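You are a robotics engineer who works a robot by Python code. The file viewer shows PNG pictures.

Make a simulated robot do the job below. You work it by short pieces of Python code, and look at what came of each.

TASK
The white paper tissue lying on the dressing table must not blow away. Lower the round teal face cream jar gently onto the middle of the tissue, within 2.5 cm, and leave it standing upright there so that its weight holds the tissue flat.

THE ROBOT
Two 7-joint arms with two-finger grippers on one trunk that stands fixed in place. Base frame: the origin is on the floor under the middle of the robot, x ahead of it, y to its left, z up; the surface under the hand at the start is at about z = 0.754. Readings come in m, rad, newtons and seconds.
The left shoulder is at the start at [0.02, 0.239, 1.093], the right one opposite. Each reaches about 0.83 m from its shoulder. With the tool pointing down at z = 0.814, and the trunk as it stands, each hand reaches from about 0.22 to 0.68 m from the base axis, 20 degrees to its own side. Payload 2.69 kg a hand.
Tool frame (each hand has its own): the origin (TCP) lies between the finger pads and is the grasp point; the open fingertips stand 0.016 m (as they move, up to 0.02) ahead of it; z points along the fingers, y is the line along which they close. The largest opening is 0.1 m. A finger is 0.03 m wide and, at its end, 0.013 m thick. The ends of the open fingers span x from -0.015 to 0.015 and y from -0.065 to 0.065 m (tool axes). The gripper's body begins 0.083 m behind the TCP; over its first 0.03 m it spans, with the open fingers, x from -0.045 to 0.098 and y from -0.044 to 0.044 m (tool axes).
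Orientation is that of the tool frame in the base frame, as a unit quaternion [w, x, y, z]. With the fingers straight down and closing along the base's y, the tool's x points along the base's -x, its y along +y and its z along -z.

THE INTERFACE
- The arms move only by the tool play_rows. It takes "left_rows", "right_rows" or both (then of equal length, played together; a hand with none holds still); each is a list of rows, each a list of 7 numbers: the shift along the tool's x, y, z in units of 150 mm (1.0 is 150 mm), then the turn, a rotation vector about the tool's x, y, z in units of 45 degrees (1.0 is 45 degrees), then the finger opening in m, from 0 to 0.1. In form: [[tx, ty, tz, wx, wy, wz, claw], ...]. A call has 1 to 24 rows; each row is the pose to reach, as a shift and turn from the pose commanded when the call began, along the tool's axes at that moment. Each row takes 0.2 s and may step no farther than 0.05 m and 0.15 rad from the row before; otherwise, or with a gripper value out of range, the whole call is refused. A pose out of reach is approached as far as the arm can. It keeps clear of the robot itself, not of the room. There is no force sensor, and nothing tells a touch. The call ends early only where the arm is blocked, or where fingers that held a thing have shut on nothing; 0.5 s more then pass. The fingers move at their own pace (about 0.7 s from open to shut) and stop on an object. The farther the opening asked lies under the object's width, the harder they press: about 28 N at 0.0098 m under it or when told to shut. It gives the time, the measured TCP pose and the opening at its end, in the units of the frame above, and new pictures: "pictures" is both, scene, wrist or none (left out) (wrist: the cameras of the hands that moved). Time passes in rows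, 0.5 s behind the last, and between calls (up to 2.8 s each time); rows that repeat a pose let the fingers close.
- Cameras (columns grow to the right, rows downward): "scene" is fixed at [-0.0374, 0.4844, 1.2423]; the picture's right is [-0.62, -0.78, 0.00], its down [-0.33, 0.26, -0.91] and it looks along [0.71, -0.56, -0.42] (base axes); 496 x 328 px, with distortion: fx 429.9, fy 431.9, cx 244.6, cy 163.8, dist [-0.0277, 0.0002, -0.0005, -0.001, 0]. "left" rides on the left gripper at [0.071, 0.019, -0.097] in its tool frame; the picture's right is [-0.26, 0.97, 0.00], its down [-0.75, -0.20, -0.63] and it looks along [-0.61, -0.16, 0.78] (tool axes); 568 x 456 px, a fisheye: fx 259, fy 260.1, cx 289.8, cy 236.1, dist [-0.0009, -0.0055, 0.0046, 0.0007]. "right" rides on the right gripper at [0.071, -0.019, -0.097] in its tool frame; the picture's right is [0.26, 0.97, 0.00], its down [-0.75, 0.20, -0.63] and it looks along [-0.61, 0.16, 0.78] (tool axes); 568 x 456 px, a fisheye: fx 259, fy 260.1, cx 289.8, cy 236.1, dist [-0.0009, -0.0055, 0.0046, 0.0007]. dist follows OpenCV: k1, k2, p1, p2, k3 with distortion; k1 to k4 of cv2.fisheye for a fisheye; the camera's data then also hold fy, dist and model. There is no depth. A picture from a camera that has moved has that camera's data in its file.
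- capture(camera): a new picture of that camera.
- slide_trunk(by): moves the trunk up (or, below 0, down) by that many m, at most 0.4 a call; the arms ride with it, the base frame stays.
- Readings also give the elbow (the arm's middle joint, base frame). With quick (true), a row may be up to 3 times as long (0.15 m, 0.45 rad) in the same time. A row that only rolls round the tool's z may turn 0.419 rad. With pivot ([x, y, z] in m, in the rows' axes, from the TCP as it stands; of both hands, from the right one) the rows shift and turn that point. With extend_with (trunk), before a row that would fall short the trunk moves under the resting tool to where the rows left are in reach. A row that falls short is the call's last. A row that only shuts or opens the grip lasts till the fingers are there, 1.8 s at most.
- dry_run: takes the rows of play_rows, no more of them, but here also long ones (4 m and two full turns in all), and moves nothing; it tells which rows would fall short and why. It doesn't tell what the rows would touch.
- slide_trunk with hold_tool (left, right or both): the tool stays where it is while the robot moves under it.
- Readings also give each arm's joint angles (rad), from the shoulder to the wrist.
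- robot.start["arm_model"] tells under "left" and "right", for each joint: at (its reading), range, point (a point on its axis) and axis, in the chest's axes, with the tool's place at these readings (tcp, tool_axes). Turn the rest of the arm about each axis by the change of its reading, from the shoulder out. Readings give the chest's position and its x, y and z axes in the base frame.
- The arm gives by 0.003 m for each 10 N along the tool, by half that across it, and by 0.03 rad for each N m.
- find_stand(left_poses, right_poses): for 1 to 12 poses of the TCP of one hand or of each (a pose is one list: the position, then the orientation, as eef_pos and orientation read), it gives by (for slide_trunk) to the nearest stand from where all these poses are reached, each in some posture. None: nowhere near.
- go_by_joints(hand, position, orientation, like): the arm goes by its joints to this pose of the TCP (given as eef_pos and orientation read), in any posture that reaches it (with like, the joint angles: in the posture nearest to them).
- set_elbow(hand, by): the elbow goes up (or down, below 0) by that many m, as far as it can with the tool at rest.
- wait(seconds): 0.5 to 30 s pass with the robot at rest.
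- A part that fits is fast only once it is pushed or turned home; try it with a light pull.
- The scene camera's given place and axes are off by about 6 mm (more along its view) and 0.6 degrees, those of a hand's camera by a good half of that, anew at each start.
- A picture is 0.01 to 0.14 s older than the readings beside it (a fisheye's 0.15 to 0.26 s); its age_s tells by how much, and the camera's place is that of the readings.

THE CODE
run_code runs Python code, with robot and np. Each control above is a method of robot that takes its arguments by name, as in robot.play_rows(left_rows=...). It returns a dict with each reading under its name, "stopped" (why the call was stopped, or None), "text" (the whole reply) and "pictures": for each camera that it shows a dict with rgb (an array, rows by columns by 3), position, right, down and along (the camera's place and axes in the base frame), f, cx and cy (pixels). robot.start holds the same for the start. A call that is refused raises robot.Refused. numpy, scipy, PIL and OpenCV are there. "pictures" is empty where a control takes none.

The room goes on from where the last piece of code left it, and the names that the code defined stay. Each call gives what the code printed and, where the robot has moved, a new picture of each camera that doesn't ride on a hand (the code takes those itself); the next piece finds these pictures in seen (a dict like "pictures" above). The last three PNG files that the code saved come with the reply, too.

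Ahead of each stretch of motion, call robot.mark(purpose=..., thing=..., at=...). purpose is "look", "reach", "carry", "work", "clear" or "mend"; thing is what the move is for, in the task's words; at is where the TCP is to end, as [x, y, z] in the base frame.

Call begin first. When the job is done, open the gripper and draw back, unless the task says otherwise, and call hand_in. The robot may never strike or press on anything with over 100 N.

Request:
begin()

```text
The code runs in /workdir/runs/start0.
time: 0.0
left_eef_pos: [0.4042, 0.273, 0.99]
left_orientation: [-0.001, -0.001, 1.0, 0.001]
left_grip_width: 0.0999
left_joint angles: [2.82, 0.061, -0.066, 2.019, -0.049, -0.782, -0.047]
left_elbow: [0.1511, 0.259, 1.39]
right_eef_pos: [0.4254, -0.0747, 1.0092]
right_orientation: [0.0, 0.0, 1.0, 0.0]
right_grip_width: 0.1
right_joint angles: [2.714, -0.087, 0.442, 1.778, -0.143, -0.929, 0.522]
right_elbow: [0.1765, -0.2, 1.3731]
trunk travel left (down, up): [-0.319, 0.371]
chest position: [0.0189, 0.0009, 1.0915]
chest axes: [[0.9999, 0.0, -0.0172], [0.0, 1.0, 0.0], [0.0172, 0.0, 0.9999]]
at 0 s; pictures: scene
```

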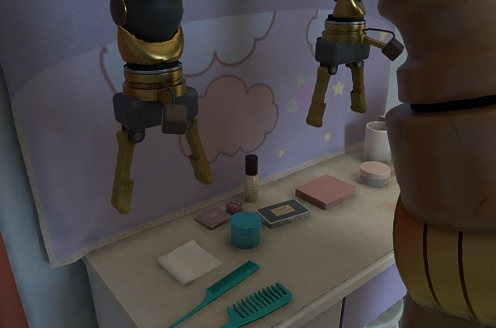

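```python
from PIL import Image
import cv2, json
print(robot.start.keys())
print(robot.start['arm_model'])
P={}
for c in ['scene','left','right']:
    r=robot.capture(camera=c)
    P[c]=r['pictures'][c]
    print({k:v for k,v in P[c].items() if k!='rgb'})
    im=Image.fromarray(P[c]['rgb']); im.resize((im.width*2,im.height*2),Image.LANCZOS).save(f'{c}0.png')
```

```text
dict_keys(['stopped', 'text', 'time', 'left_eef_pos', 'left_orientation', 'left_grip_width', 'left_joint angles', 'left_elbow', 'right_eef_pos', 'right_orientation', 'right_grip_width', 'right_joint angles', 'right_elbow', 'trunk travel left (down, up)', 'chest position', 'chest axes', 'pictures', 'arm_model'])
{'left': {'at': [2.82028, 0.06074, -0.06615, 2.0197, -0.04887, -0.78191, -0.04765], 'range': [[-1.15192, 2.96706], [-0.40143, 2.56563], [-2.56563, 2.56563], [0.03491, 2.51327], [-2.86234, 2.86234], [-2.00713, 2.00713], [-3.00197, 3.00197]], 'point': [[0.0012, 0.1698, 0.0004], [0.0012, 0.2388, 0.0004], [0.0301, 0.2446, 0.0926], [0.1256, 0.2603, 0.2985], [0.215, 0.2659, 0.2547], [0.3621, 0.2726, 0.1159], [0.364, 0.2725, 0.061]], 'axis': [[0.0, -1.0, 0.0], [-0.9541, 0.0, 0.2994], [-0.2988, -0.0606, -0.9524], [-0.0812, 0.996, -0.0379], [-0.727, -0.0331, 0.6858], [0.0477, -0.9989, 0.0024], [-0.0332, 0.0008, 0.9994]], 'slides': [False, False, False, False, False, False, False], 'tcp': [0.369, 0.2724, -0.0889], 'tool_axes': [[-0.9994, -0.0001, -0.0332], [0.0, 1.0, -0.0008], [0.0332, -0.0008, -0.9994]]}, 'right': {'at': [2.71399, -0.08727, 0.44104, 1.77901, -0.14259, -0.92939, 0.52133], 'range': [[-1.15192, 2.96706], [-0.40143, 2.56563], [-2.56563, 2.56563], [0.03491, 2.51327], [-2.86234, 2.86234], [-2.00713, 2.00713], [-3.00197, 3.00197]], 'point': [[0.0012, -0.1698, 0.0004], [0.0012, -0.2388, 0.0004], [0.0396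, -0.2304, 0.0888], [0.1534, -0.1982, 0.2833], [0.2379, -0.1551, 0.2525], [0.3825, -0.0746, 0.1361], [0.3844, -0.0747, 0.0811]], 'axis': [[0.0, -1.0, 0.0], [0.9169, 0.0, -0.399], [0.3975, 0.0871, 0.9135], [-0.4229, 0.9008, 0.0981], [0.7146, 0.3981, -0.5753], [0.4978, -0.8671, 0.0183], [0.0337, -0.0017, -0.9994]], 'slides': [False, False, False, False, False, False, False], 'tcp': [0.3894, -0.0749, -0.0688], 'tool_axes': [[-0.9994, -0.0002, -0.0337], [-0.0001, 1.0, -0.0017], [0.0337, -0.0017, -0.9994]]}}
{'position': array([-0.0374,  0.4844,  1.2423]), 'right': array([-0.6224, -0.7827,  0.    ]), 'down': array([-0.3313,  0.2635, -0.906 ]), 'along': array([ 0.7091, -0.5639, -0.4233]), 'f': 429.9, 'cx': 244.6, 'cy': 163.8, 'fy': 431.9, 'dist': array([-0.0277,  0.0002, -0.0005, -0.001 ,  0.    ]), 'model': 'radial', 'age_s': 0.115}
{'position': array([0.3335, 0.2917, 1.0869]), 'right': array([ 2.578e-01,  9.662e-01, -1.000e-04]), 'down': array([ 0.751 , -0.2004,  0.6292]), 'along': array([ 0.6079, -0.1623, -0.7773]), 'f': 259.0, 'cx': 289.8, 'cy': 236.1, 'fy': 260.1, 'dist': array([-0.0009, -0.0055,  0.0046,  0.0007]), 'model': 'fisheye', 'age_s': 0.252}
{'position': array([ 0.3543, -0.0926,  1.1064]), 'right': array([-0.2586,  0.966 , -0.0024]), 'down': array([0.7514, 0.2027, 0.628 ]), 'along': array([ 0.6072,  0.1605, -0.7782]), 'f': 259.0, 'cx': 289.8, 'cy': 236.1, 'fy': 260.1, 'dist': array([-0.0009, -0.0055,  0.0046,  0.0007]), 'model': 'fisheye', 'age_s': 0.238}
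at 0 s; pictures: scene0.png, left0.png, right0.png
```

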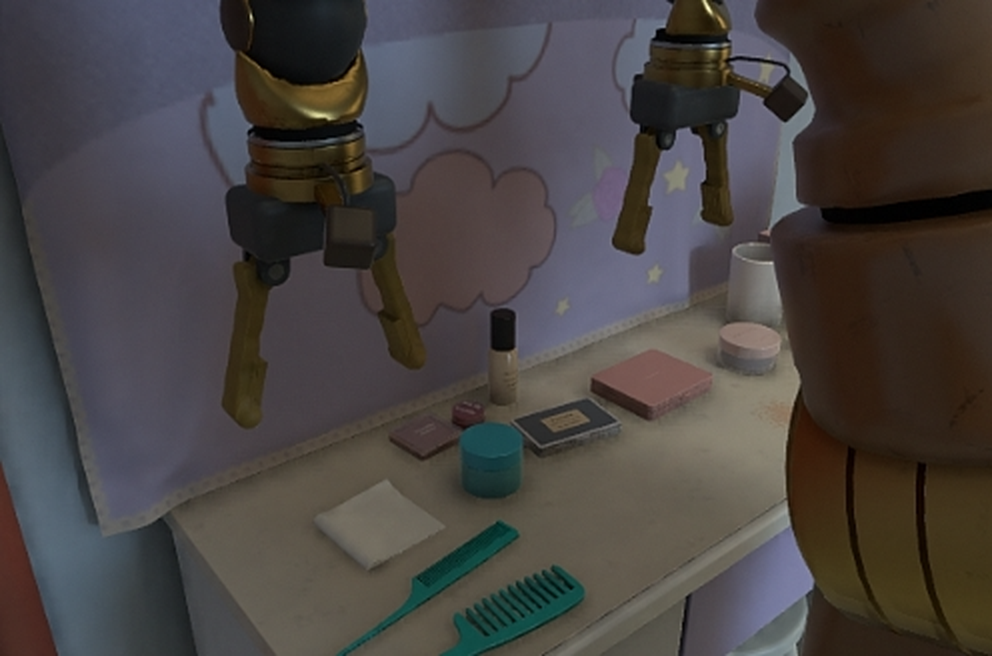

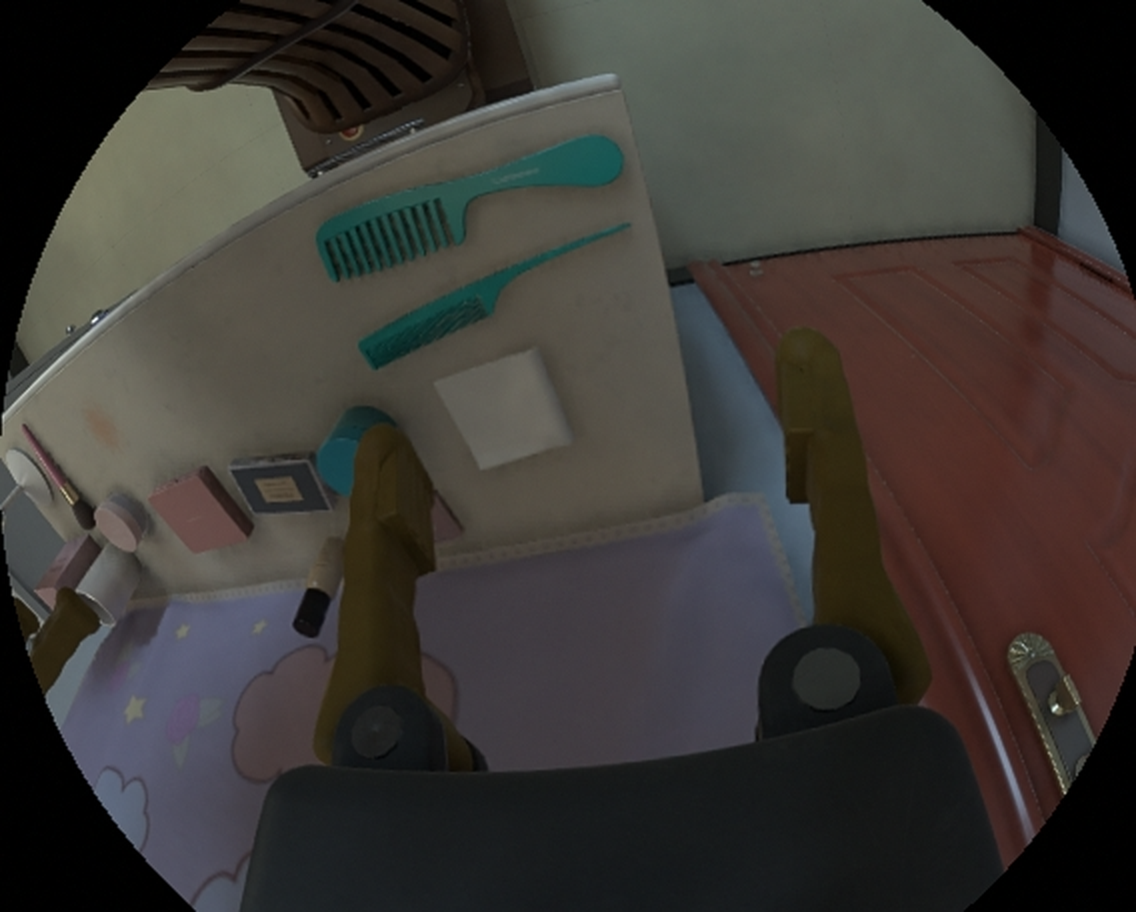

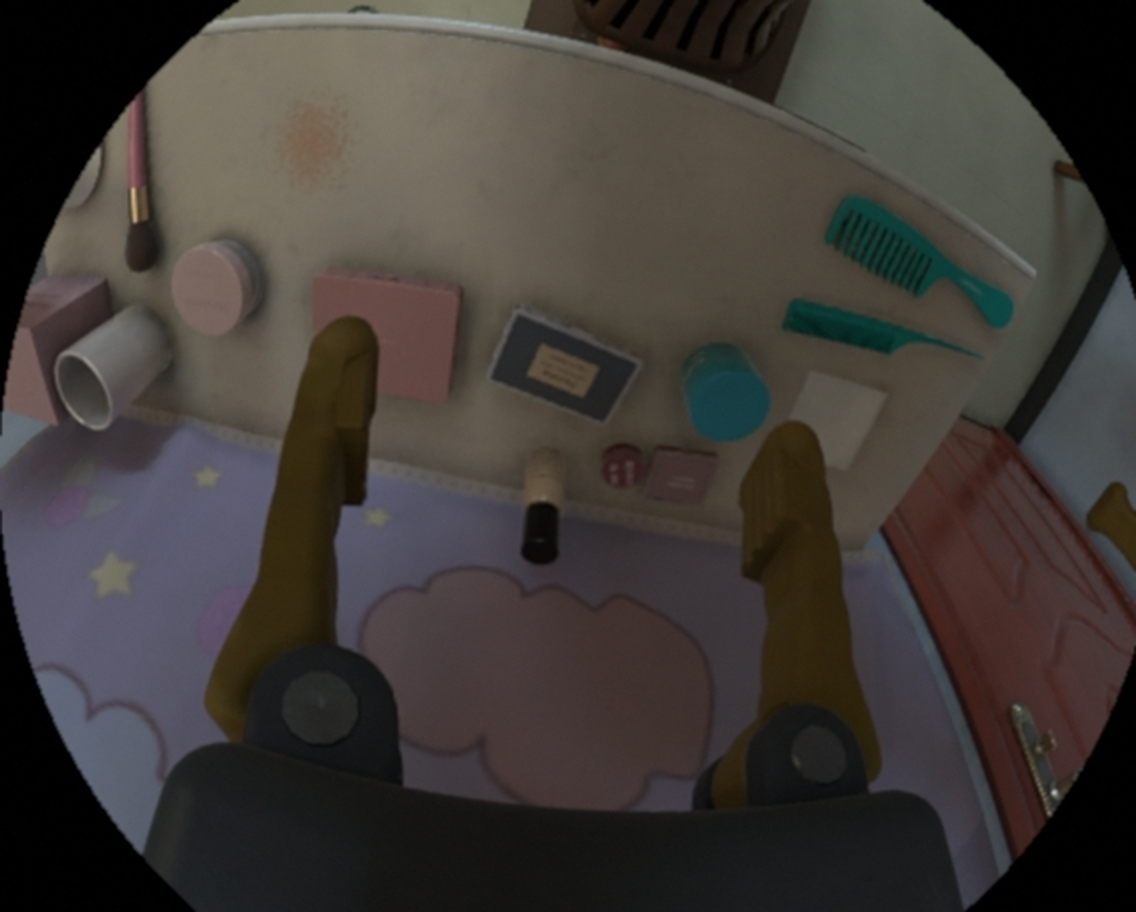

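```python
def ray(p,u,v):
    K=np.array([[p['f'],0,p['cx']],[0,p['fy'],p['cy']],[0,0,1.]])
    pt=np.array([[[u,v]]],float)
    if p['model']=='fisheye': n=cv2.fisheye.undistortPoints(pt,K,np.array(p['dist'],float))[0,0]
    else: n=cv2.undistortPoints(pt,K,np.array(p['dist'],float))[0,0]
    d=n[0]*p['right']+n[1]*p['down']+p['along']; return d/np.linalg.norm(d)
def onz(p,u,v,z):
    d=ray(p,u,v); return p['position']+d*(z-p['position'][2])/d[2]
def proj(p,X):
    X=np.atleast_2d(X)-p['position']; C=np.stack([X@p['right'],X@p['down'],X@p['along']],1)
    K=np.array([[p['f'],0,p['cx']],[0,p['fy'],p['cy']],[0,0,1.]])
    if p['model']=='fisheye': return cv2.fisheye.projectPoints(C[None],np.zeros(3),np.zeros(3),K,np.array(p['dist'],float))[0][0]
    return cv2.projectPoints(C,np.zeros(3),np.zeros(3),K,np.array(p['dist'],float))[0][:,0]
def tri(obs):
    A=np.zeros((3,3));b=np.zeros(3)
    for p,u,v in obs:
        d=ray(p,u,v);M=np.eye(3)-np.outer(d,d);A+=M;b+=M@p['position']
    X=np.linalg.solve(A,b)
    return X,[np.round(proj(p,X)[0]-[u,v],1) for p,u,v in obs]
def crop(p,box,s,name,pts=None,gain=1.5):
    x0,y0,x1,y1=box
    a=cv2.resize(p['rgb'][y0:y1,x0:x1],None,fx=s,fy=s,interpolation=cv2.INTER_CUBIC)
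    a=np.clip(a*gain,0,255).astype(np.uint8)
    for x in range((x0//10+1)*10,x1,10):
        X=int((x-x0+.5)*s); cv2.line(a,(X,0),(X,8),(255,255,0)); cv2.putText(a,str(x),(X-12,20),0,.4,(255,255,0))
    for y in range((y0//10+1)*10,y1,10):
        Y=int((y-y0+.5)*s); cv2.line(a,(0,Y),(8,Y),(255,255,0)); cv2.putText(a,str(y),(10,Y+4),0,.4,(255,255,0))
    if pts is not None:
        for u,v in pts: cv2.circle(a,(int((u-x0+.5)*s),int((v-y0+.5)*s)),1,(255,0,0),-1)
    Image.fromarray(a).save(name)
crop(P['scene'],(145,190,285,300),8,'a.png')
crop(P['left'],(150,160,300,270),8,'b.png')
crop(P['right'],(320,155,460,260),8,'c.png')
```

```text
at 0 s; pictures: a.png, b.png, c.png
```

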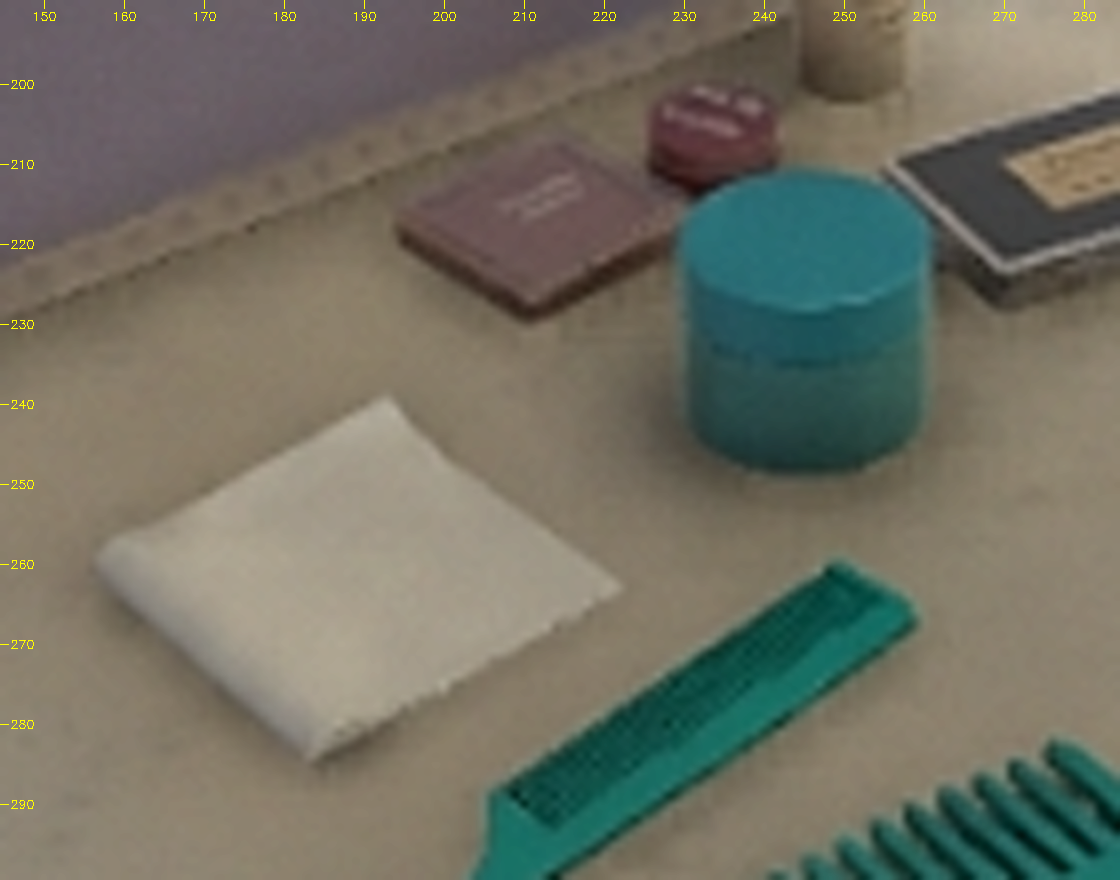

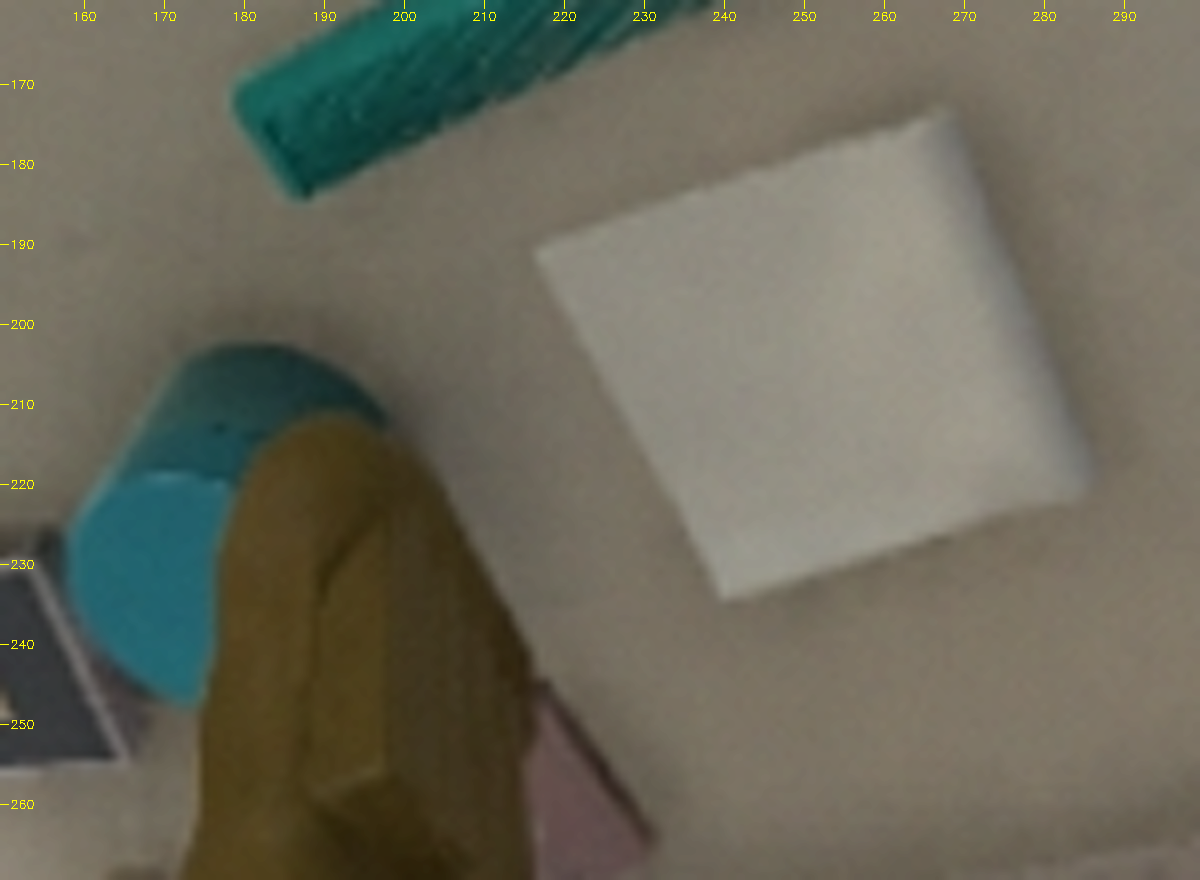

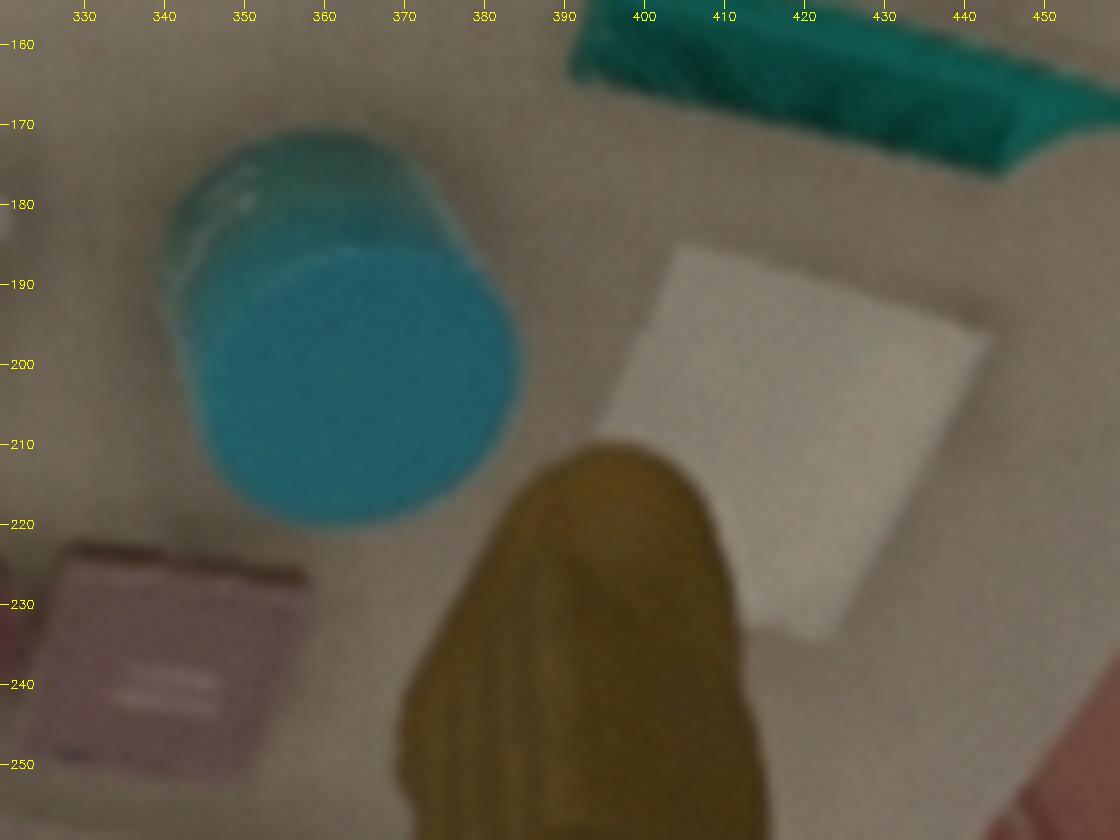

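```python
S,L,R=P['scene'],P['left'],P['right']
np.set_printoptions(precision=4,suppress=True)
cs={'nearR':[(S,222.4,262.8),(L,216.2,190.8),(R,404.3,184.8)],
'nearL':[(S,183.6,284.6),(L,268,173),(R,443.5,196)],
'farL':[(S,156,259.5),(L,286.5,220.6),(R,423.8,234.5)],
'farR':[(S,193,239),(L,239.8,234.8)],
'comb':[(S,249,259.5),(L,187,185),(R,390.8,164)],
'mauve':[(S,211,227),(L,216.5,245),(R,358.5,227.5)],
'pal':[(S,270,223),(L,153.5,229),(R,320.5,181)]}
for k,o in cs.items():
    print(k,tri(o)); print('   ',[onz(p,u,v,.755)[:2] for p,u,v in o])
print('top',tri([(S,245.2,219.3),(R,364.2,203)]))
from scipy.optimize import least_squares
rimS=[(229.5,219.5),(261,219),(245,210.5),(245,228),(234,213),(256,213),(234,225.7),(256,225.7)]
rimR=[(384.6,200),(362,220.7),(366,185.5),(380,189),(379,213.5),(348,215),(353,189),(344,206)]
rimL=[(170,218.8),(158,231),(172,247.7),(163,241.5),(161,222.5)]
for nm,p,rim in [('S',S,rimS),('R',R,rimR),('L',L,rimL)]:
  for z in [.80,.805,.81]:
    X=np.array([onz(p,u,v,z)[:2] for u,v in rim])
    f=least_squares(lambda c:np.linalg.norm(X-c[:2],axis=1)-c[2],[*X.mean(0),.03]); print(nm,z,f.x)
print(onz(S,245,248.6,.754),onz(R,358,170.7,.754),onz(L,182,202.3,.754))
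```

```text
nearR (array([0.4792, 0.132 , 0.7532]), [array([-3.2,  1. ]), array([-4. , -0.4]), array([-0.1,  0.3])])
    [array([0.476 , 0.1271]), array([0.481 , 0.1385]), array([0.4781, 0.1308])]
nearL (array([0.4724, 0.2169, 0.7547]), [array([-3.4,  0.4]), array([-4.2, -1.1]), array([-0. ,  0.3])])
    [array([0.4695, 0.212 ]), array([0.4755, 0.2221]), array([0.4717, 0.2163])]
farL (array([0.5561, 0.2222, 0.7591]), [array([-2.5,  0.1]), array([-3. , -0.8]), array([0.1, 0.2])])
    [array([0.5587, 0.2162]), array([0.5615, 0.2254]), array([0.5582, 0.2254])]
farR (array([0.5579, 0.1433, 0.7675]), [array([-2.9,  0.5]), array([-3.4, -0.4])])
    [array([0.5713, 0.129 ]), array([0.569 , 0.1428])]
comb (array([0.4541, 0.0915, 0.7554]), [array([-3.5,  1.4]), array([-4.5, -0.6]), array([-0.4,  0.7])])
    [array([0.4536, 0.0837]), array([0.4576, 0.098 ]), array([0.453 , 0.0919])]
mauve (array([0.5767, 0.0888, 0.7591]), [array([-2.5,  1.8]), array([-3.6,  1. ]), array([0.3, 0.3])])
    [array([0.5842, 0.0776]), array([0.5793, 0.0937]), array([0.5789, 0.0902])]
pal (array([ 0.5082, -0.0064,  0.7654]), [array([-3.3,  1.6]), array([-3.7,  0.5]), array([-0.5, -0.3])])
    [array([ 0.5204, -0.0264]), array([ 0.515 , -0.0076]), array([ 0.5133, -0.0028])]
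top (array([0.5039, 0.0538, 0.8049]), [array([-0.5, -0.5]), array([-0.2, -1. ])])
S 0.8 [0.5089 0.0487 0.0306]
S 0.805 [0.5027 0.0536 0.0302]
S 0.81 [0.4965 0.0585 0.0299]
R 0.8 [0.5083 0.0582 0.0301]
R 0.805 [0.5058 0.0557 0.0296]
R 0.81 [0.5033 0.0533 0.0291]
L 0.8 [0.5108 0.0645 0.0298]
L 0.805 [0.5077 0.0685 0.0293]
L 0.81 [0.5046 0.0725 0.0288]
[0.4849 0.068  0.754 ] [0.4805 0.0468 0.754 ] [0.4832 0.0744 0.754 ]
at 0 s; pictures: none, as the robot has not moved
```

```python
from scipy.spatial.transform import Rotation as Rot
def adj(p,d):
    q=dict(p); M=np.stack([p['right'],p['down'],p['along']],1)
    M2=M@Rot.from_rotvec(d[3:]).as_matrix()
    q['position']=p['position']+M@d[:3]; q['right'],q['down'],q['along']=M2.T; return q
idx={id(S):0,id(L):1,id(R):2}
cs2={k:cs[k] for k in ['nearR','nearL','farL','farR','comb','mauve','pal']}
cs2['combtip']=[(L,314.5,112.7),(R,490.5,177.8)]
cs2['pinkfar']=[(S,326,174),(L,96.5,276),(R,156,195)][:2]
cs2['palnr']=[(S,310,211),(L,115,231.5),(R,258.5,154)]
cs2['cap']=[(S,251.3,156.7),(L,153,313.5),(R,269.5,274)]
X0=np.array([tri(o)[0] for o in cs2.values()])
def res(x):
    D=x[:18].reshape(3,6); cams=[adj(p,d) for p,d in zip([S,L,R],D)]
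    X=x[22:].reshape(-1,3); j=x[18:22]; r=[]
    for Xi,o in zip(X,cs2.values()):
        for p,u,v in o: r+=list((proj(cams[idx[id(p)]],Xi)[0]-[u,v])/.7)
    for c,rim in zip(cams,[rimS,rimL,rimR]):
        r+=[(np.linalg.norm(onz(c,u,v,j[2])[:2]-j[:2])-j[3])/.001 for u,v in rim]
    r+=[(X[0,2]-.756)/.002]
    for d,s in zip(D,[1,.6,.6]): r+=list(d[:3]/(np.array([.004,.004,.006])*s))+list(d[3:]/(.007*s))
    return np.array(r)
f=least_squares(res,np.r_[np.zeros(18),.505,.058,.805,.03,X0.ravel()],loss='soft_l1',x_scale=.01)
print(f.x[:18].reshape(3,6),f.x[18:22],f.cost)
for k,X in zip(cs2,f.x[22:].reshape(-1,3)): print(k,X)
print('palette',[onz(R,u,v,.767) for u,v in [(320.5,181),(302,211),(244,188),(258.5,154)]])
print('wall',[onz(R,u,v,.754) for u,v in [(330,258),(220,235),(425,275)]])
def RQ(q): return Rot.from_quat([q[1],q[2],q[3],q[0]])
DOWN=RQ([0,0,1,0])
cmd_p=np.array(robot.start['left_eef_pos']); cmd_R=RQ(robot.start['left_orientation'])
def mkrows(ps,Rs,gs):
    return [[*map(float,cmd_R.inv().apply(np.array(p)-cmd_p)/.15),*map(float,(cmd_R.inv()*Rr).as_rotvec()/(np.pi/4)),float(g)] for p,Rr,g in zip(ps,Rs,gs)]
for yaw in [0,-15]:
    Rg=Rot.from_euler('z',yaw,degrees=True)*DOWN
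    print(robot.dry_run(left_rows=mkrows([[.505,.06,.87],[.505,.06,.787],[.505,.06,.83],[.52,.18,.83],[.52,.18,.787]],[Rg]*5,[.09]*5))['text'])
```

```text
[[-0.0038  0.      0.0034 -0.0031 -0.0043  0.0029]
 [-0.0024  0.0001 -0.0078 -0.0002 -0.0007 -0.0034]
 [ 0.0008  0.0009 -0.0006 -0.001  -0.0003  0.0021]] [0.5086 0.0589 0.8017 0.0301] 9.697949597988611
nearR [0.4793 0.1336 0.7545]
nearL [0.473  0.2188 0.7547]
farL [0.5578 0.2241 0.7585]
farR [0.5622 0.1427 0.7639]
comb [0.4542 0.0931 0.7566]
mauve [0.5779 0.0901 0.7591]
pal [ 0.5083 -0.0046  0.7671]
combtip [0.4037 0.3025 0.7544]
pinkfar [ 0.5778 -0.2471  0.7742]
palnr [ 0.4913 -0.1011  0.7645]
cap [ 0.6243 -0.0502  0.858 ]
palette [array([ 0.5078, -0.0059,  0.767 ]), array([ 0.5655, -0.0172,  0.767 ]), array([ 0.5481, -0.1125,  0.767 ]), array([ 0.4898, -0.1021,  0.767 ])]
wall [array([0.6607, 0.0674, 0.754 ]), array([ 0.6593, -0.141 ,  0.754 ]), array([0.6581, 0.3015, 0.754 ])]
every row is in reach
every row is in reach
at 0 s; pictures: scene
```

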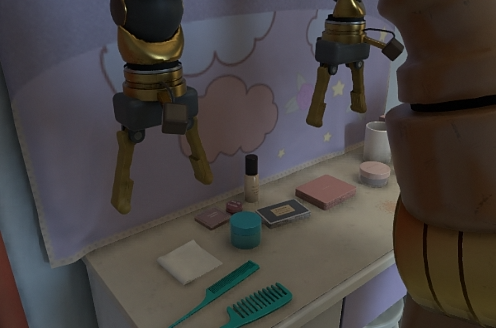

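```python
from scipy.spatial.transform import Slerp
cmd_g=.1
def bez(C,t):
    C=[np.array(c,float) for c in C]
    while len(C)>1: C=[a*(1-t)+b*t for a,b in zip(C[:-1],C[1:])]
    return C[0]
def play(ps,Rs,gs,pictures='both'):
    global cmd_p,cmd_R,cmd_g
    r=robot.play_rows(left_rows=mkrows(ps,Rs,gs),pictures=pictures)
    cmd_p=np.array(ps[-1],float);cmd_R=Rs[-1];cmd_g=gs[-1]
    print(r['text']); return r
def move(ctrl,n,Rg=None,g=None,pictures='both'):
    Rg=cmd_R if Rg is None else Rg; g=cmd_g if g is None else g
    C=[cmd_p]+list(ctrl); T=np.linspace(0,1,400); Q=np.array([bez(C,t) for t in T])
    d=np.r_[0,np.cumsum(np.linalg.norm(np.diff(Q,axis=0),axis=1))]
    s=(1-np.cos(np.pi*np.arange(1,n+1)/n))/2
    ps=[bez(C,t) for t in np.interp(s*d[-1],d,T)]
    sl=Slerp([0,1],Rot.concatenate([cmd_R,Rg]))
    return play(ps,[sl(min(x,1)) for x in s],[cmd_g+(g-cmd_g)*x for x in s],pictures)
robot.mark(purpose='reach',thing='round teal face cream jar',at=[.508,.059,.786])
r1=move([[.49,.09,.905],[.508,.059,.845]],11,DOWN,.084)
L1=r1['pictures']['left'];S1=r1['pictures']['scene']
th=np.linspace(0,2*np.pi,48)
def circ(c,z,r): return np.c_[c[0]+r*np.cos(th),c[1]+r*np.sin(th),np.full_like(th,z)]
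crop(L1,(0,0,568,456),2,'a.png')
crop(L1,(200,110,380,270),6,'b.png',proj(L1,circ([.5086,.0589],.802,.03)))
```

```text
time: 3.5
left_eef_pos: [0.5064, 0.0588, 0.8471]
left_orientation: [0.001, 0.002, 1.0, -0.001]
left_grip_width: 0.0847
left_joint angles: [2.222, -0.243, 0.283, 1.461, -0.131, -0.726, 0.452]
left_elbow: [0.2874, 0.1543, 1.259]
right_eef_pos: [0.4242, -0.0752, 1.0085]
right_orientation: [-0.001, 0.0, 1.0, 0.0]
right_grip_width: 0.1
right_joint angles: [2.714, -0.087, 0.44, 1.782, -0.143, -0.927, 0.52]
right_elbow: [0.1765, -0.2, 1.3731]
left joints allow a turn about the tool's z of: [4.014, -0.175]
trunk travel left (down, up): [-0.319, 0.371]
chest position: [0.0187, 0.0009, 1.0916]
chest axes: [[0.9999, 0.0, -0.0172], [0.0, 1.0, 0.0], [0.0172, 0.0, 0.9999]]
at 3 s; pictures: scene, a.png, b.png
```

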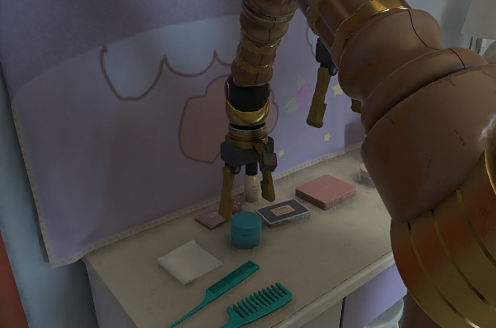

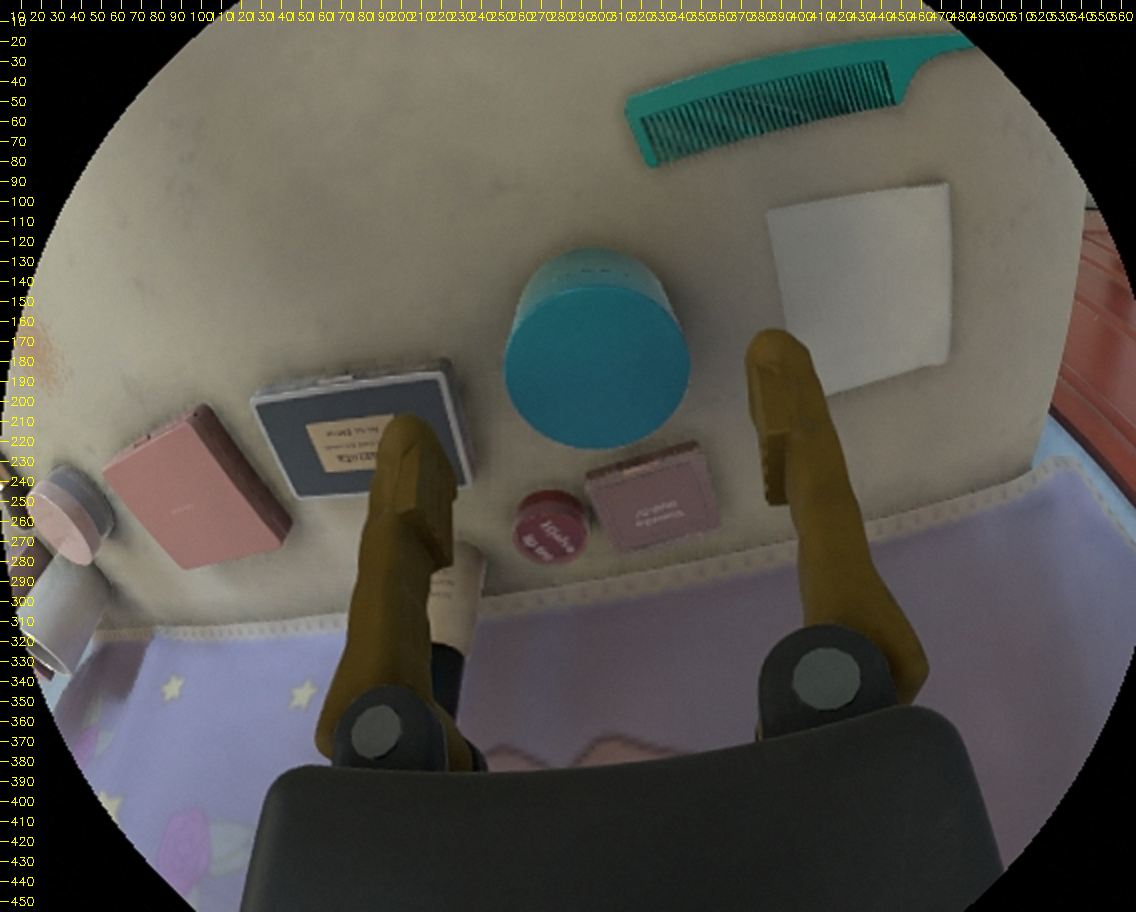

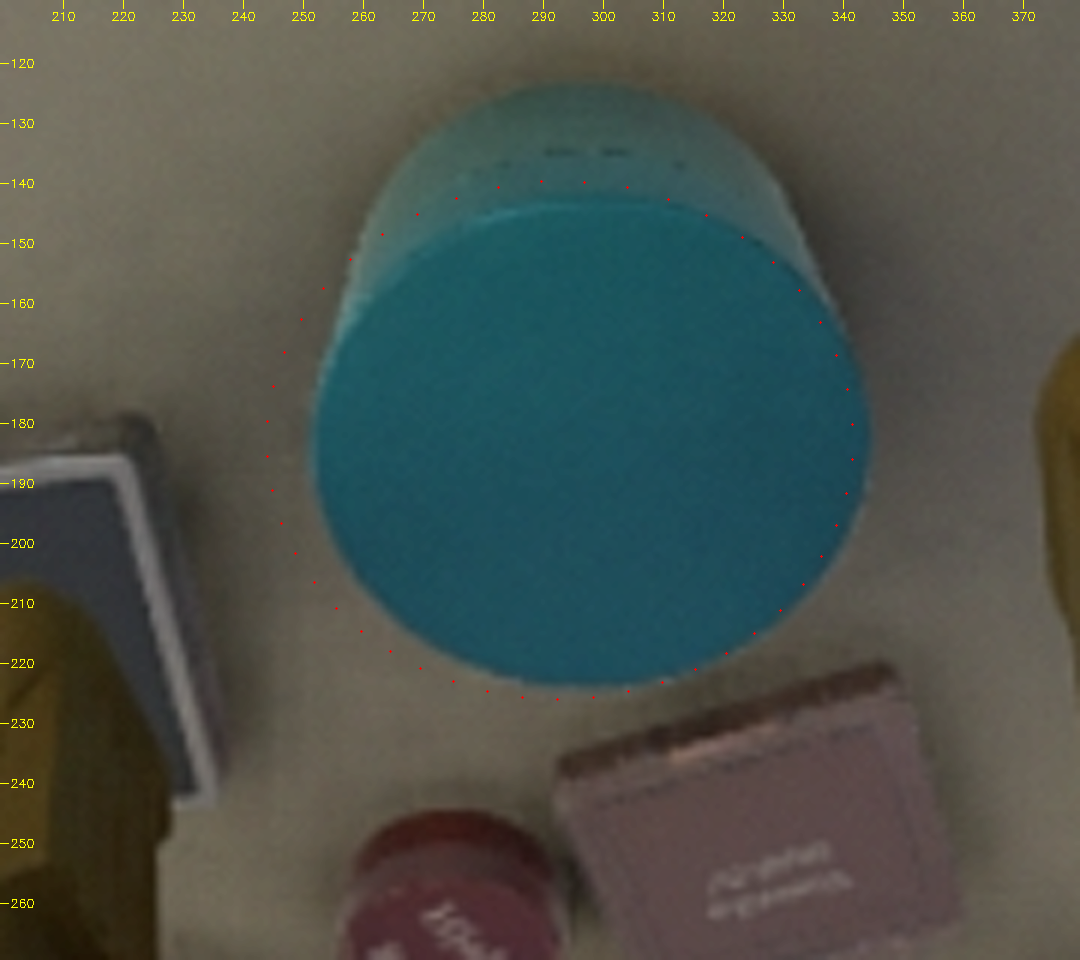

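```python
rc=robot.capture(camera='left'); print(rc['text']); L1b=rc['pictures']['left']; print(L1['position'],L1b['position'])
g0=cv2.cvtColor(L1['rgb'],cv2.COLOR_RGB2GRAY)[40:280,240:370].astype(np.float32);g1=cv2.cvtColor(L1b['rgb'],cv2.COLOR_RGB2GRAY)[40:280,240:370].astype(np.float32)
print(cv2.phaseCorrelate(g0,g1))
rimL1=[(251.5,183),(344.8,181),(297,224),(300,142.7),(270,149.5),(330,153),(332,209.5),(263,210.5),(256.5,165)]
idx[id(L1)]=3
for k,uv in {'nearR':(382.5,105),'nearL':(474,90.5),'farL':(473.5,180.5),'comb':(324,83),'mauve':(349.5,224),'pal':(221,185.5),'palnr':(125,200)}.items():
    cs2[k]=[o for o in cs2[k] if o[0] is not L1]+[(L1,*uv)]
R1=RQ(r1['left_orientation']);p1=np.array(r1['left_eef_pos'])
def sym(c,a,b,z):
    o=R1.inv().apply(c['position']-p1); out=[]
    for uv in (a,b):
        d=R1.inv().apply(ray(c,*uv)); out.append(o+d*(z-o[2])/d[2])
    return np.array(out)
print(sym(L1,(202,207),(388,164),.016)); print(sym(L1,(188.3,365.5),(413,338.7),-.075))
def res(x):
    D=x[:18].reshape(3,6); cams=[adj(p,d) for p,d in zip([S,L,R,L1],[*D,D[1]])]
    X=x[22:].reshape(-1,3); j=x[18:22]; r=[]
    for Xi,o in zip(X,cs2.values()):
        for p,u,v in o: r+=list((proj(cams[idx[id(p)]],Xi)[0]-[u,v])/.8)
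    for c,rim in zip(cams,[rimS,rimL,rimR,rimL1]):
        r+=[(np.linalg.norm(onz(c,u,v,j[2])[:2]-j[:2])-j[3])/.001 for u,v in rim]
    r+=[(X[0,2]-.756)/.002]
    for d,s in zip(D,[1,.6,.6]): r+=list(d[:3]/(np.array([.004,.004,.006])*s))+list(d[3:]/(.007*s))
    return np.array(r)
f2=least_squares(res,f.x,loss='soft_l1',x_scale=.01)
D=f2.x[:18].reshape(3,6)
print(D,f2.x[18:22],f2.cost)
XX=dict(zip(cs2,f2.x[22:].reshape(-1,3)))
for k in XX: print(k,XX[k])
print('tissue',np.mean([XX[k] for k in ['nearR','nearL','farL','farR']],0))
La=adj(L1,D[1]);print(sym(La,(202,207),(388,164),.016)); print(sym(La,(188.3,365.5),(413,338.7),-.075))
```

```text
taken
[0.4355 0.0772 0.9419] [0.4355 0.0772 0.9419]
((0.513071032527904, -0.014227233343675039), 0.9700100507853944)
[[ 0.0147 -0.0451  0.016 ]
 [ 0.0145  0.0515  0.016 ]]
[[ 0.0259 -0.0169 -0.075 ]
 [ 0.0264  0.0291 -0.075 ]]
[[-0.0032  0.0001  0.0053 -0.0033 -0.0047  0.0021]
 [-0.0033  0.0004 -0.0068  0.0009 -0.0008 -0.0019]
 [ 0.0016  0.0005  0.0002 -0.0012 -0.0002  0.0015]] [0.5077 0.059  0.8022 0.0299] 13.898278840858286
nearR [0.4783 0.1333 0.755 ]
nearL [0.4725 0.2185 0.7557]
farL [0.5592 0.2227 0.7568]
farR [0.5617 0.1422 0.7639]
comb [0.4536 0.0929 0.757 ]
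mauve [0.5772 0.0905 0.7606]
pal [ 0.5077 -0.0039  0.7673]
combtip [0.4036 0.3017 0.7549]
pinkfar [ 0.5756 -0.2442  0.7755]
palnr [ 0.4905 -0.1005  0.767 ]
cap [ 0.6229 -0.0496  0.8582]
tissue [0.5179 0.1792 0.7578]
[[ 0.0166 -0.0505  0.016 ]
 [ 0.0167  0.0509  0.016 ]]
[[ 0.0182 -0.0286 -0.075 ]
 [ 0.0191  0.03   -0.075 ]]
at 3 s; pictures: none, as the robot has not moved
```

```python
n=6; s=(1-np.cos(np.pi*np.arange(1,n+1)/n))/2
G=np.array([.5088,.0592,.785])
ps=[cmd_p+(G-cmd_p)*x for x in s]+[G,G]
r2=play(ps,[DOWN]*len(ps),[.084]*n+[.066,.051])
L2=r2['pictures']['left'];S2=r2['pictures']['scene']
crop(L2,(0,0,568,456),2,'a.png'); crop(S2,(145,150,305,300),6,'b.png')
```

```text
time: 5.9
left_eef_pos: [0.5068, 0.0577, 0.7866]
left_orientation: [0.0, 0.002, 1.0, 0.0]
left_grip_width: 0.06
left_joint angles: [2.08, -0.271, 0.239, 1.408, -0.141, -0.642, 0.457]
left_elbow: [0.3013, 0.1454, 1.2189]
right_eef_pos: [0.4243, -0.0751, 1.0084]
right_orientation: [-0.001, 0.0, 1.0, 0.0]
right_grip_width: 0.1
right_joint angles: [2.714, -0.087, 0.44, 1.782, -0.143, -0.927, 0.52]
right_elbow: [0.1765, -0.2, 1.3731]
left joints allow a turn about the tool's z of: [4.014, -0.349]
trunk travel left (down, up): [-0.319, 0.371]
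chest position: [0.0188, 0.0009, 1.0916]
chest axes: [[0.9999, 0.0, -0.0173], [0.0, 1.0, 0.0], [0.0173, 0.0, 0.9999]]
at 6 s; pictures: scene, a.png, b.png
```

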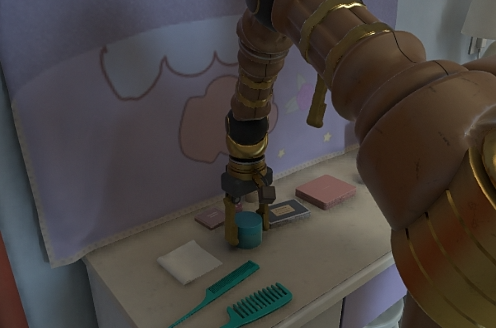

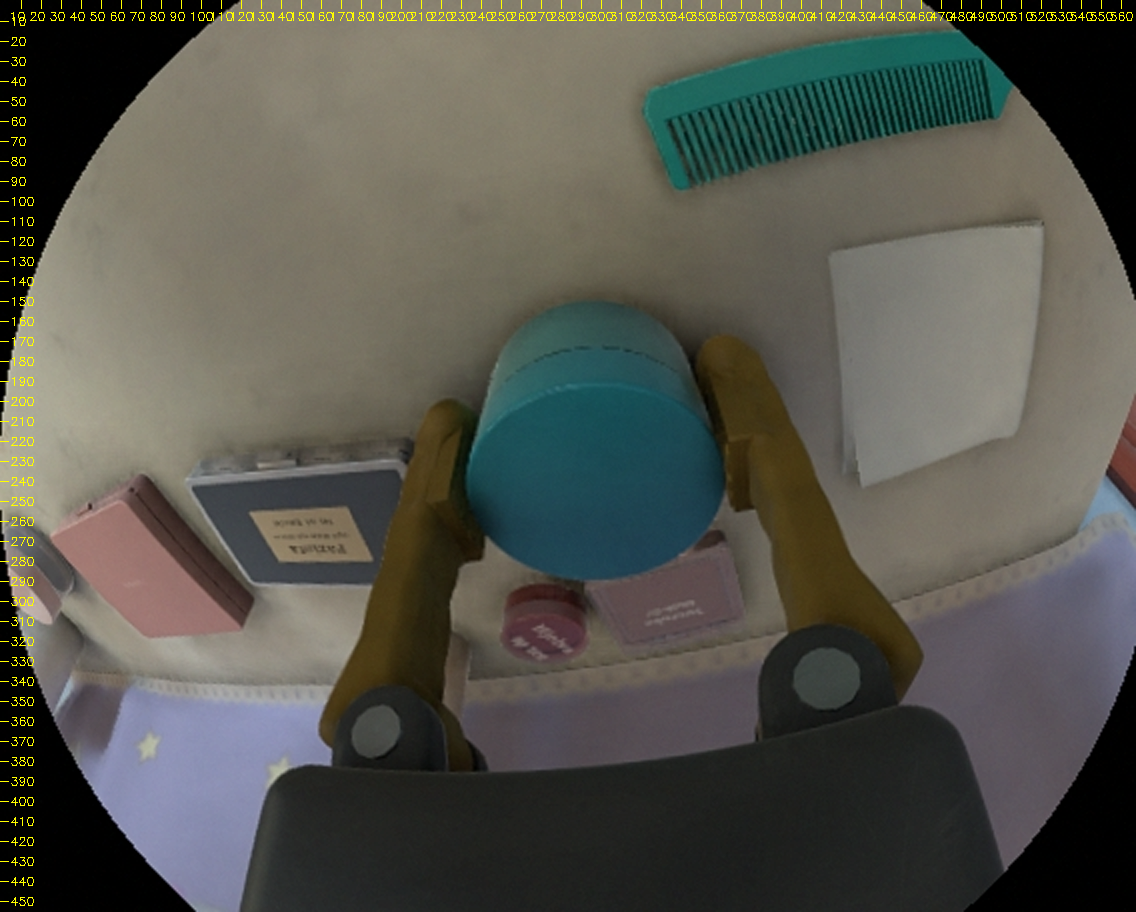

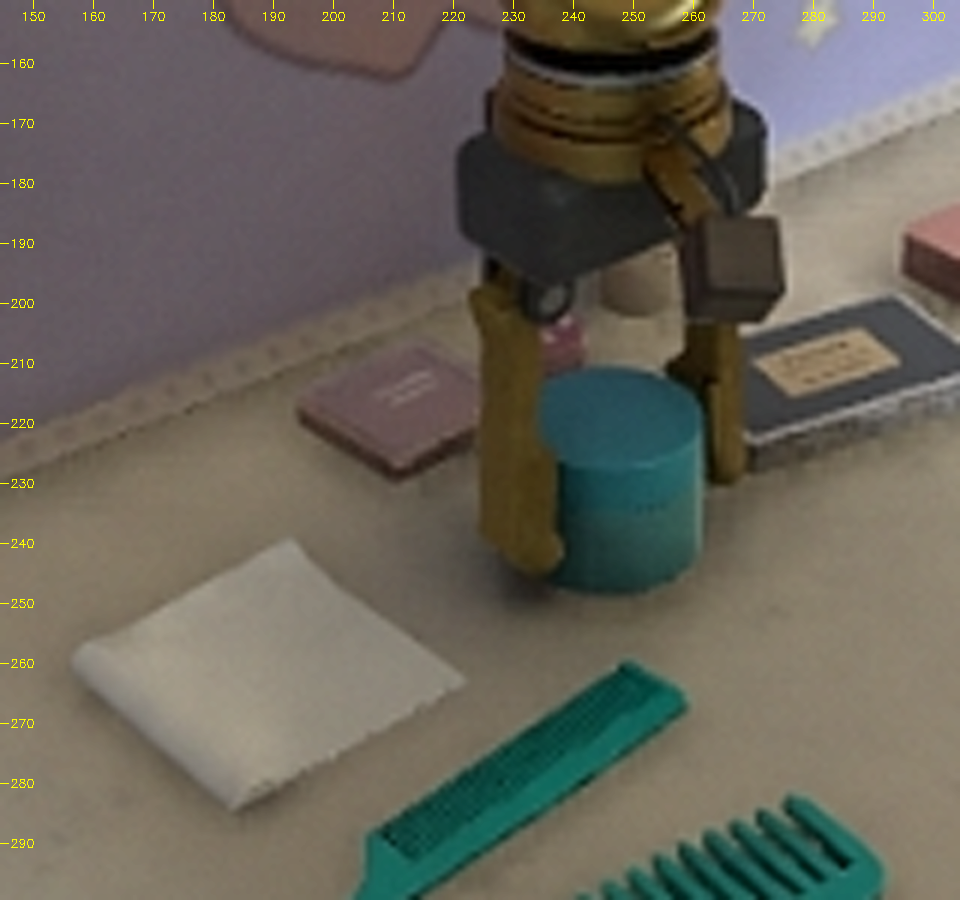

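```python
La2=adj(L2,D[1])
print([onz(La2,*a) for a in [(414,125,.755),(521,111,.7557),(508,217,.7568),(429.5,243,.764),(421,236,.755)]])
robot.mark(purpose='carry',thing='round teal face cream jar',at=[.518,.178,.788])
r3=move([[.5088,.0592,.85],[.519,.178,.855],[.519,.178,.805]],11)
L3=r3['pictures']['left'];S3=r3['pictures']['scene']
crop(L3,(0,0,568,456),2,'a.png'); crop(S3,(125,170,265,300),7,'b.png')
R3=robot.capture(camera='right')['pictures']['right'];crop(R3,(350,155,490,280),7,'c.png')
```

```text
[array([0.4773, 0.1341, 0.755 ]), array([0.4737, 0.2189, 0.7557]), array([0.5605, 0.2232, 0.7568]), array([0.5595, 0.1425, 0.764 ]), array([0.5597, 0.1393, 0.755 ])]
time: 8.5
left_eef_pos: [0.5166, 0.177, 0.8063]
left_orientation: [-0.001, 0.003, 1.0, -0.001]
left_grip_width: 0.06
left_joint angles: [2.149, -0.028, 0.157, 1.531, -0.202, -0.614, 0.269]
left_elbow: [0.3081, 0.2253, 1.248]
right_eef_pos: [0.4243, -0.0751, 1.0085]
right_orientation: [-0.001, 0.0, 1.0, 0.0]
right_grip_width: 0.1
right_joint angles: [2.714, -0.087, 0.44, 1.782, -0.143, -0.927, 0.522]
right_elbow: [0.1765, -0.2, 1.3731]
left joints allow a turn about the tool's z of: [3.84, -1.92]
trunk travel left (down, up): [-0.319, 0.371]
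chest position: [0.0189, 0.0009, 1.0916]
chest axes: [[0.9998, 0.0, -0.0174], [0.0, 1.0, 0.0], [0.0174, 0.0, 0.9998]]
at 9 s; pictures: scene, a.png, b.png, c.png
```

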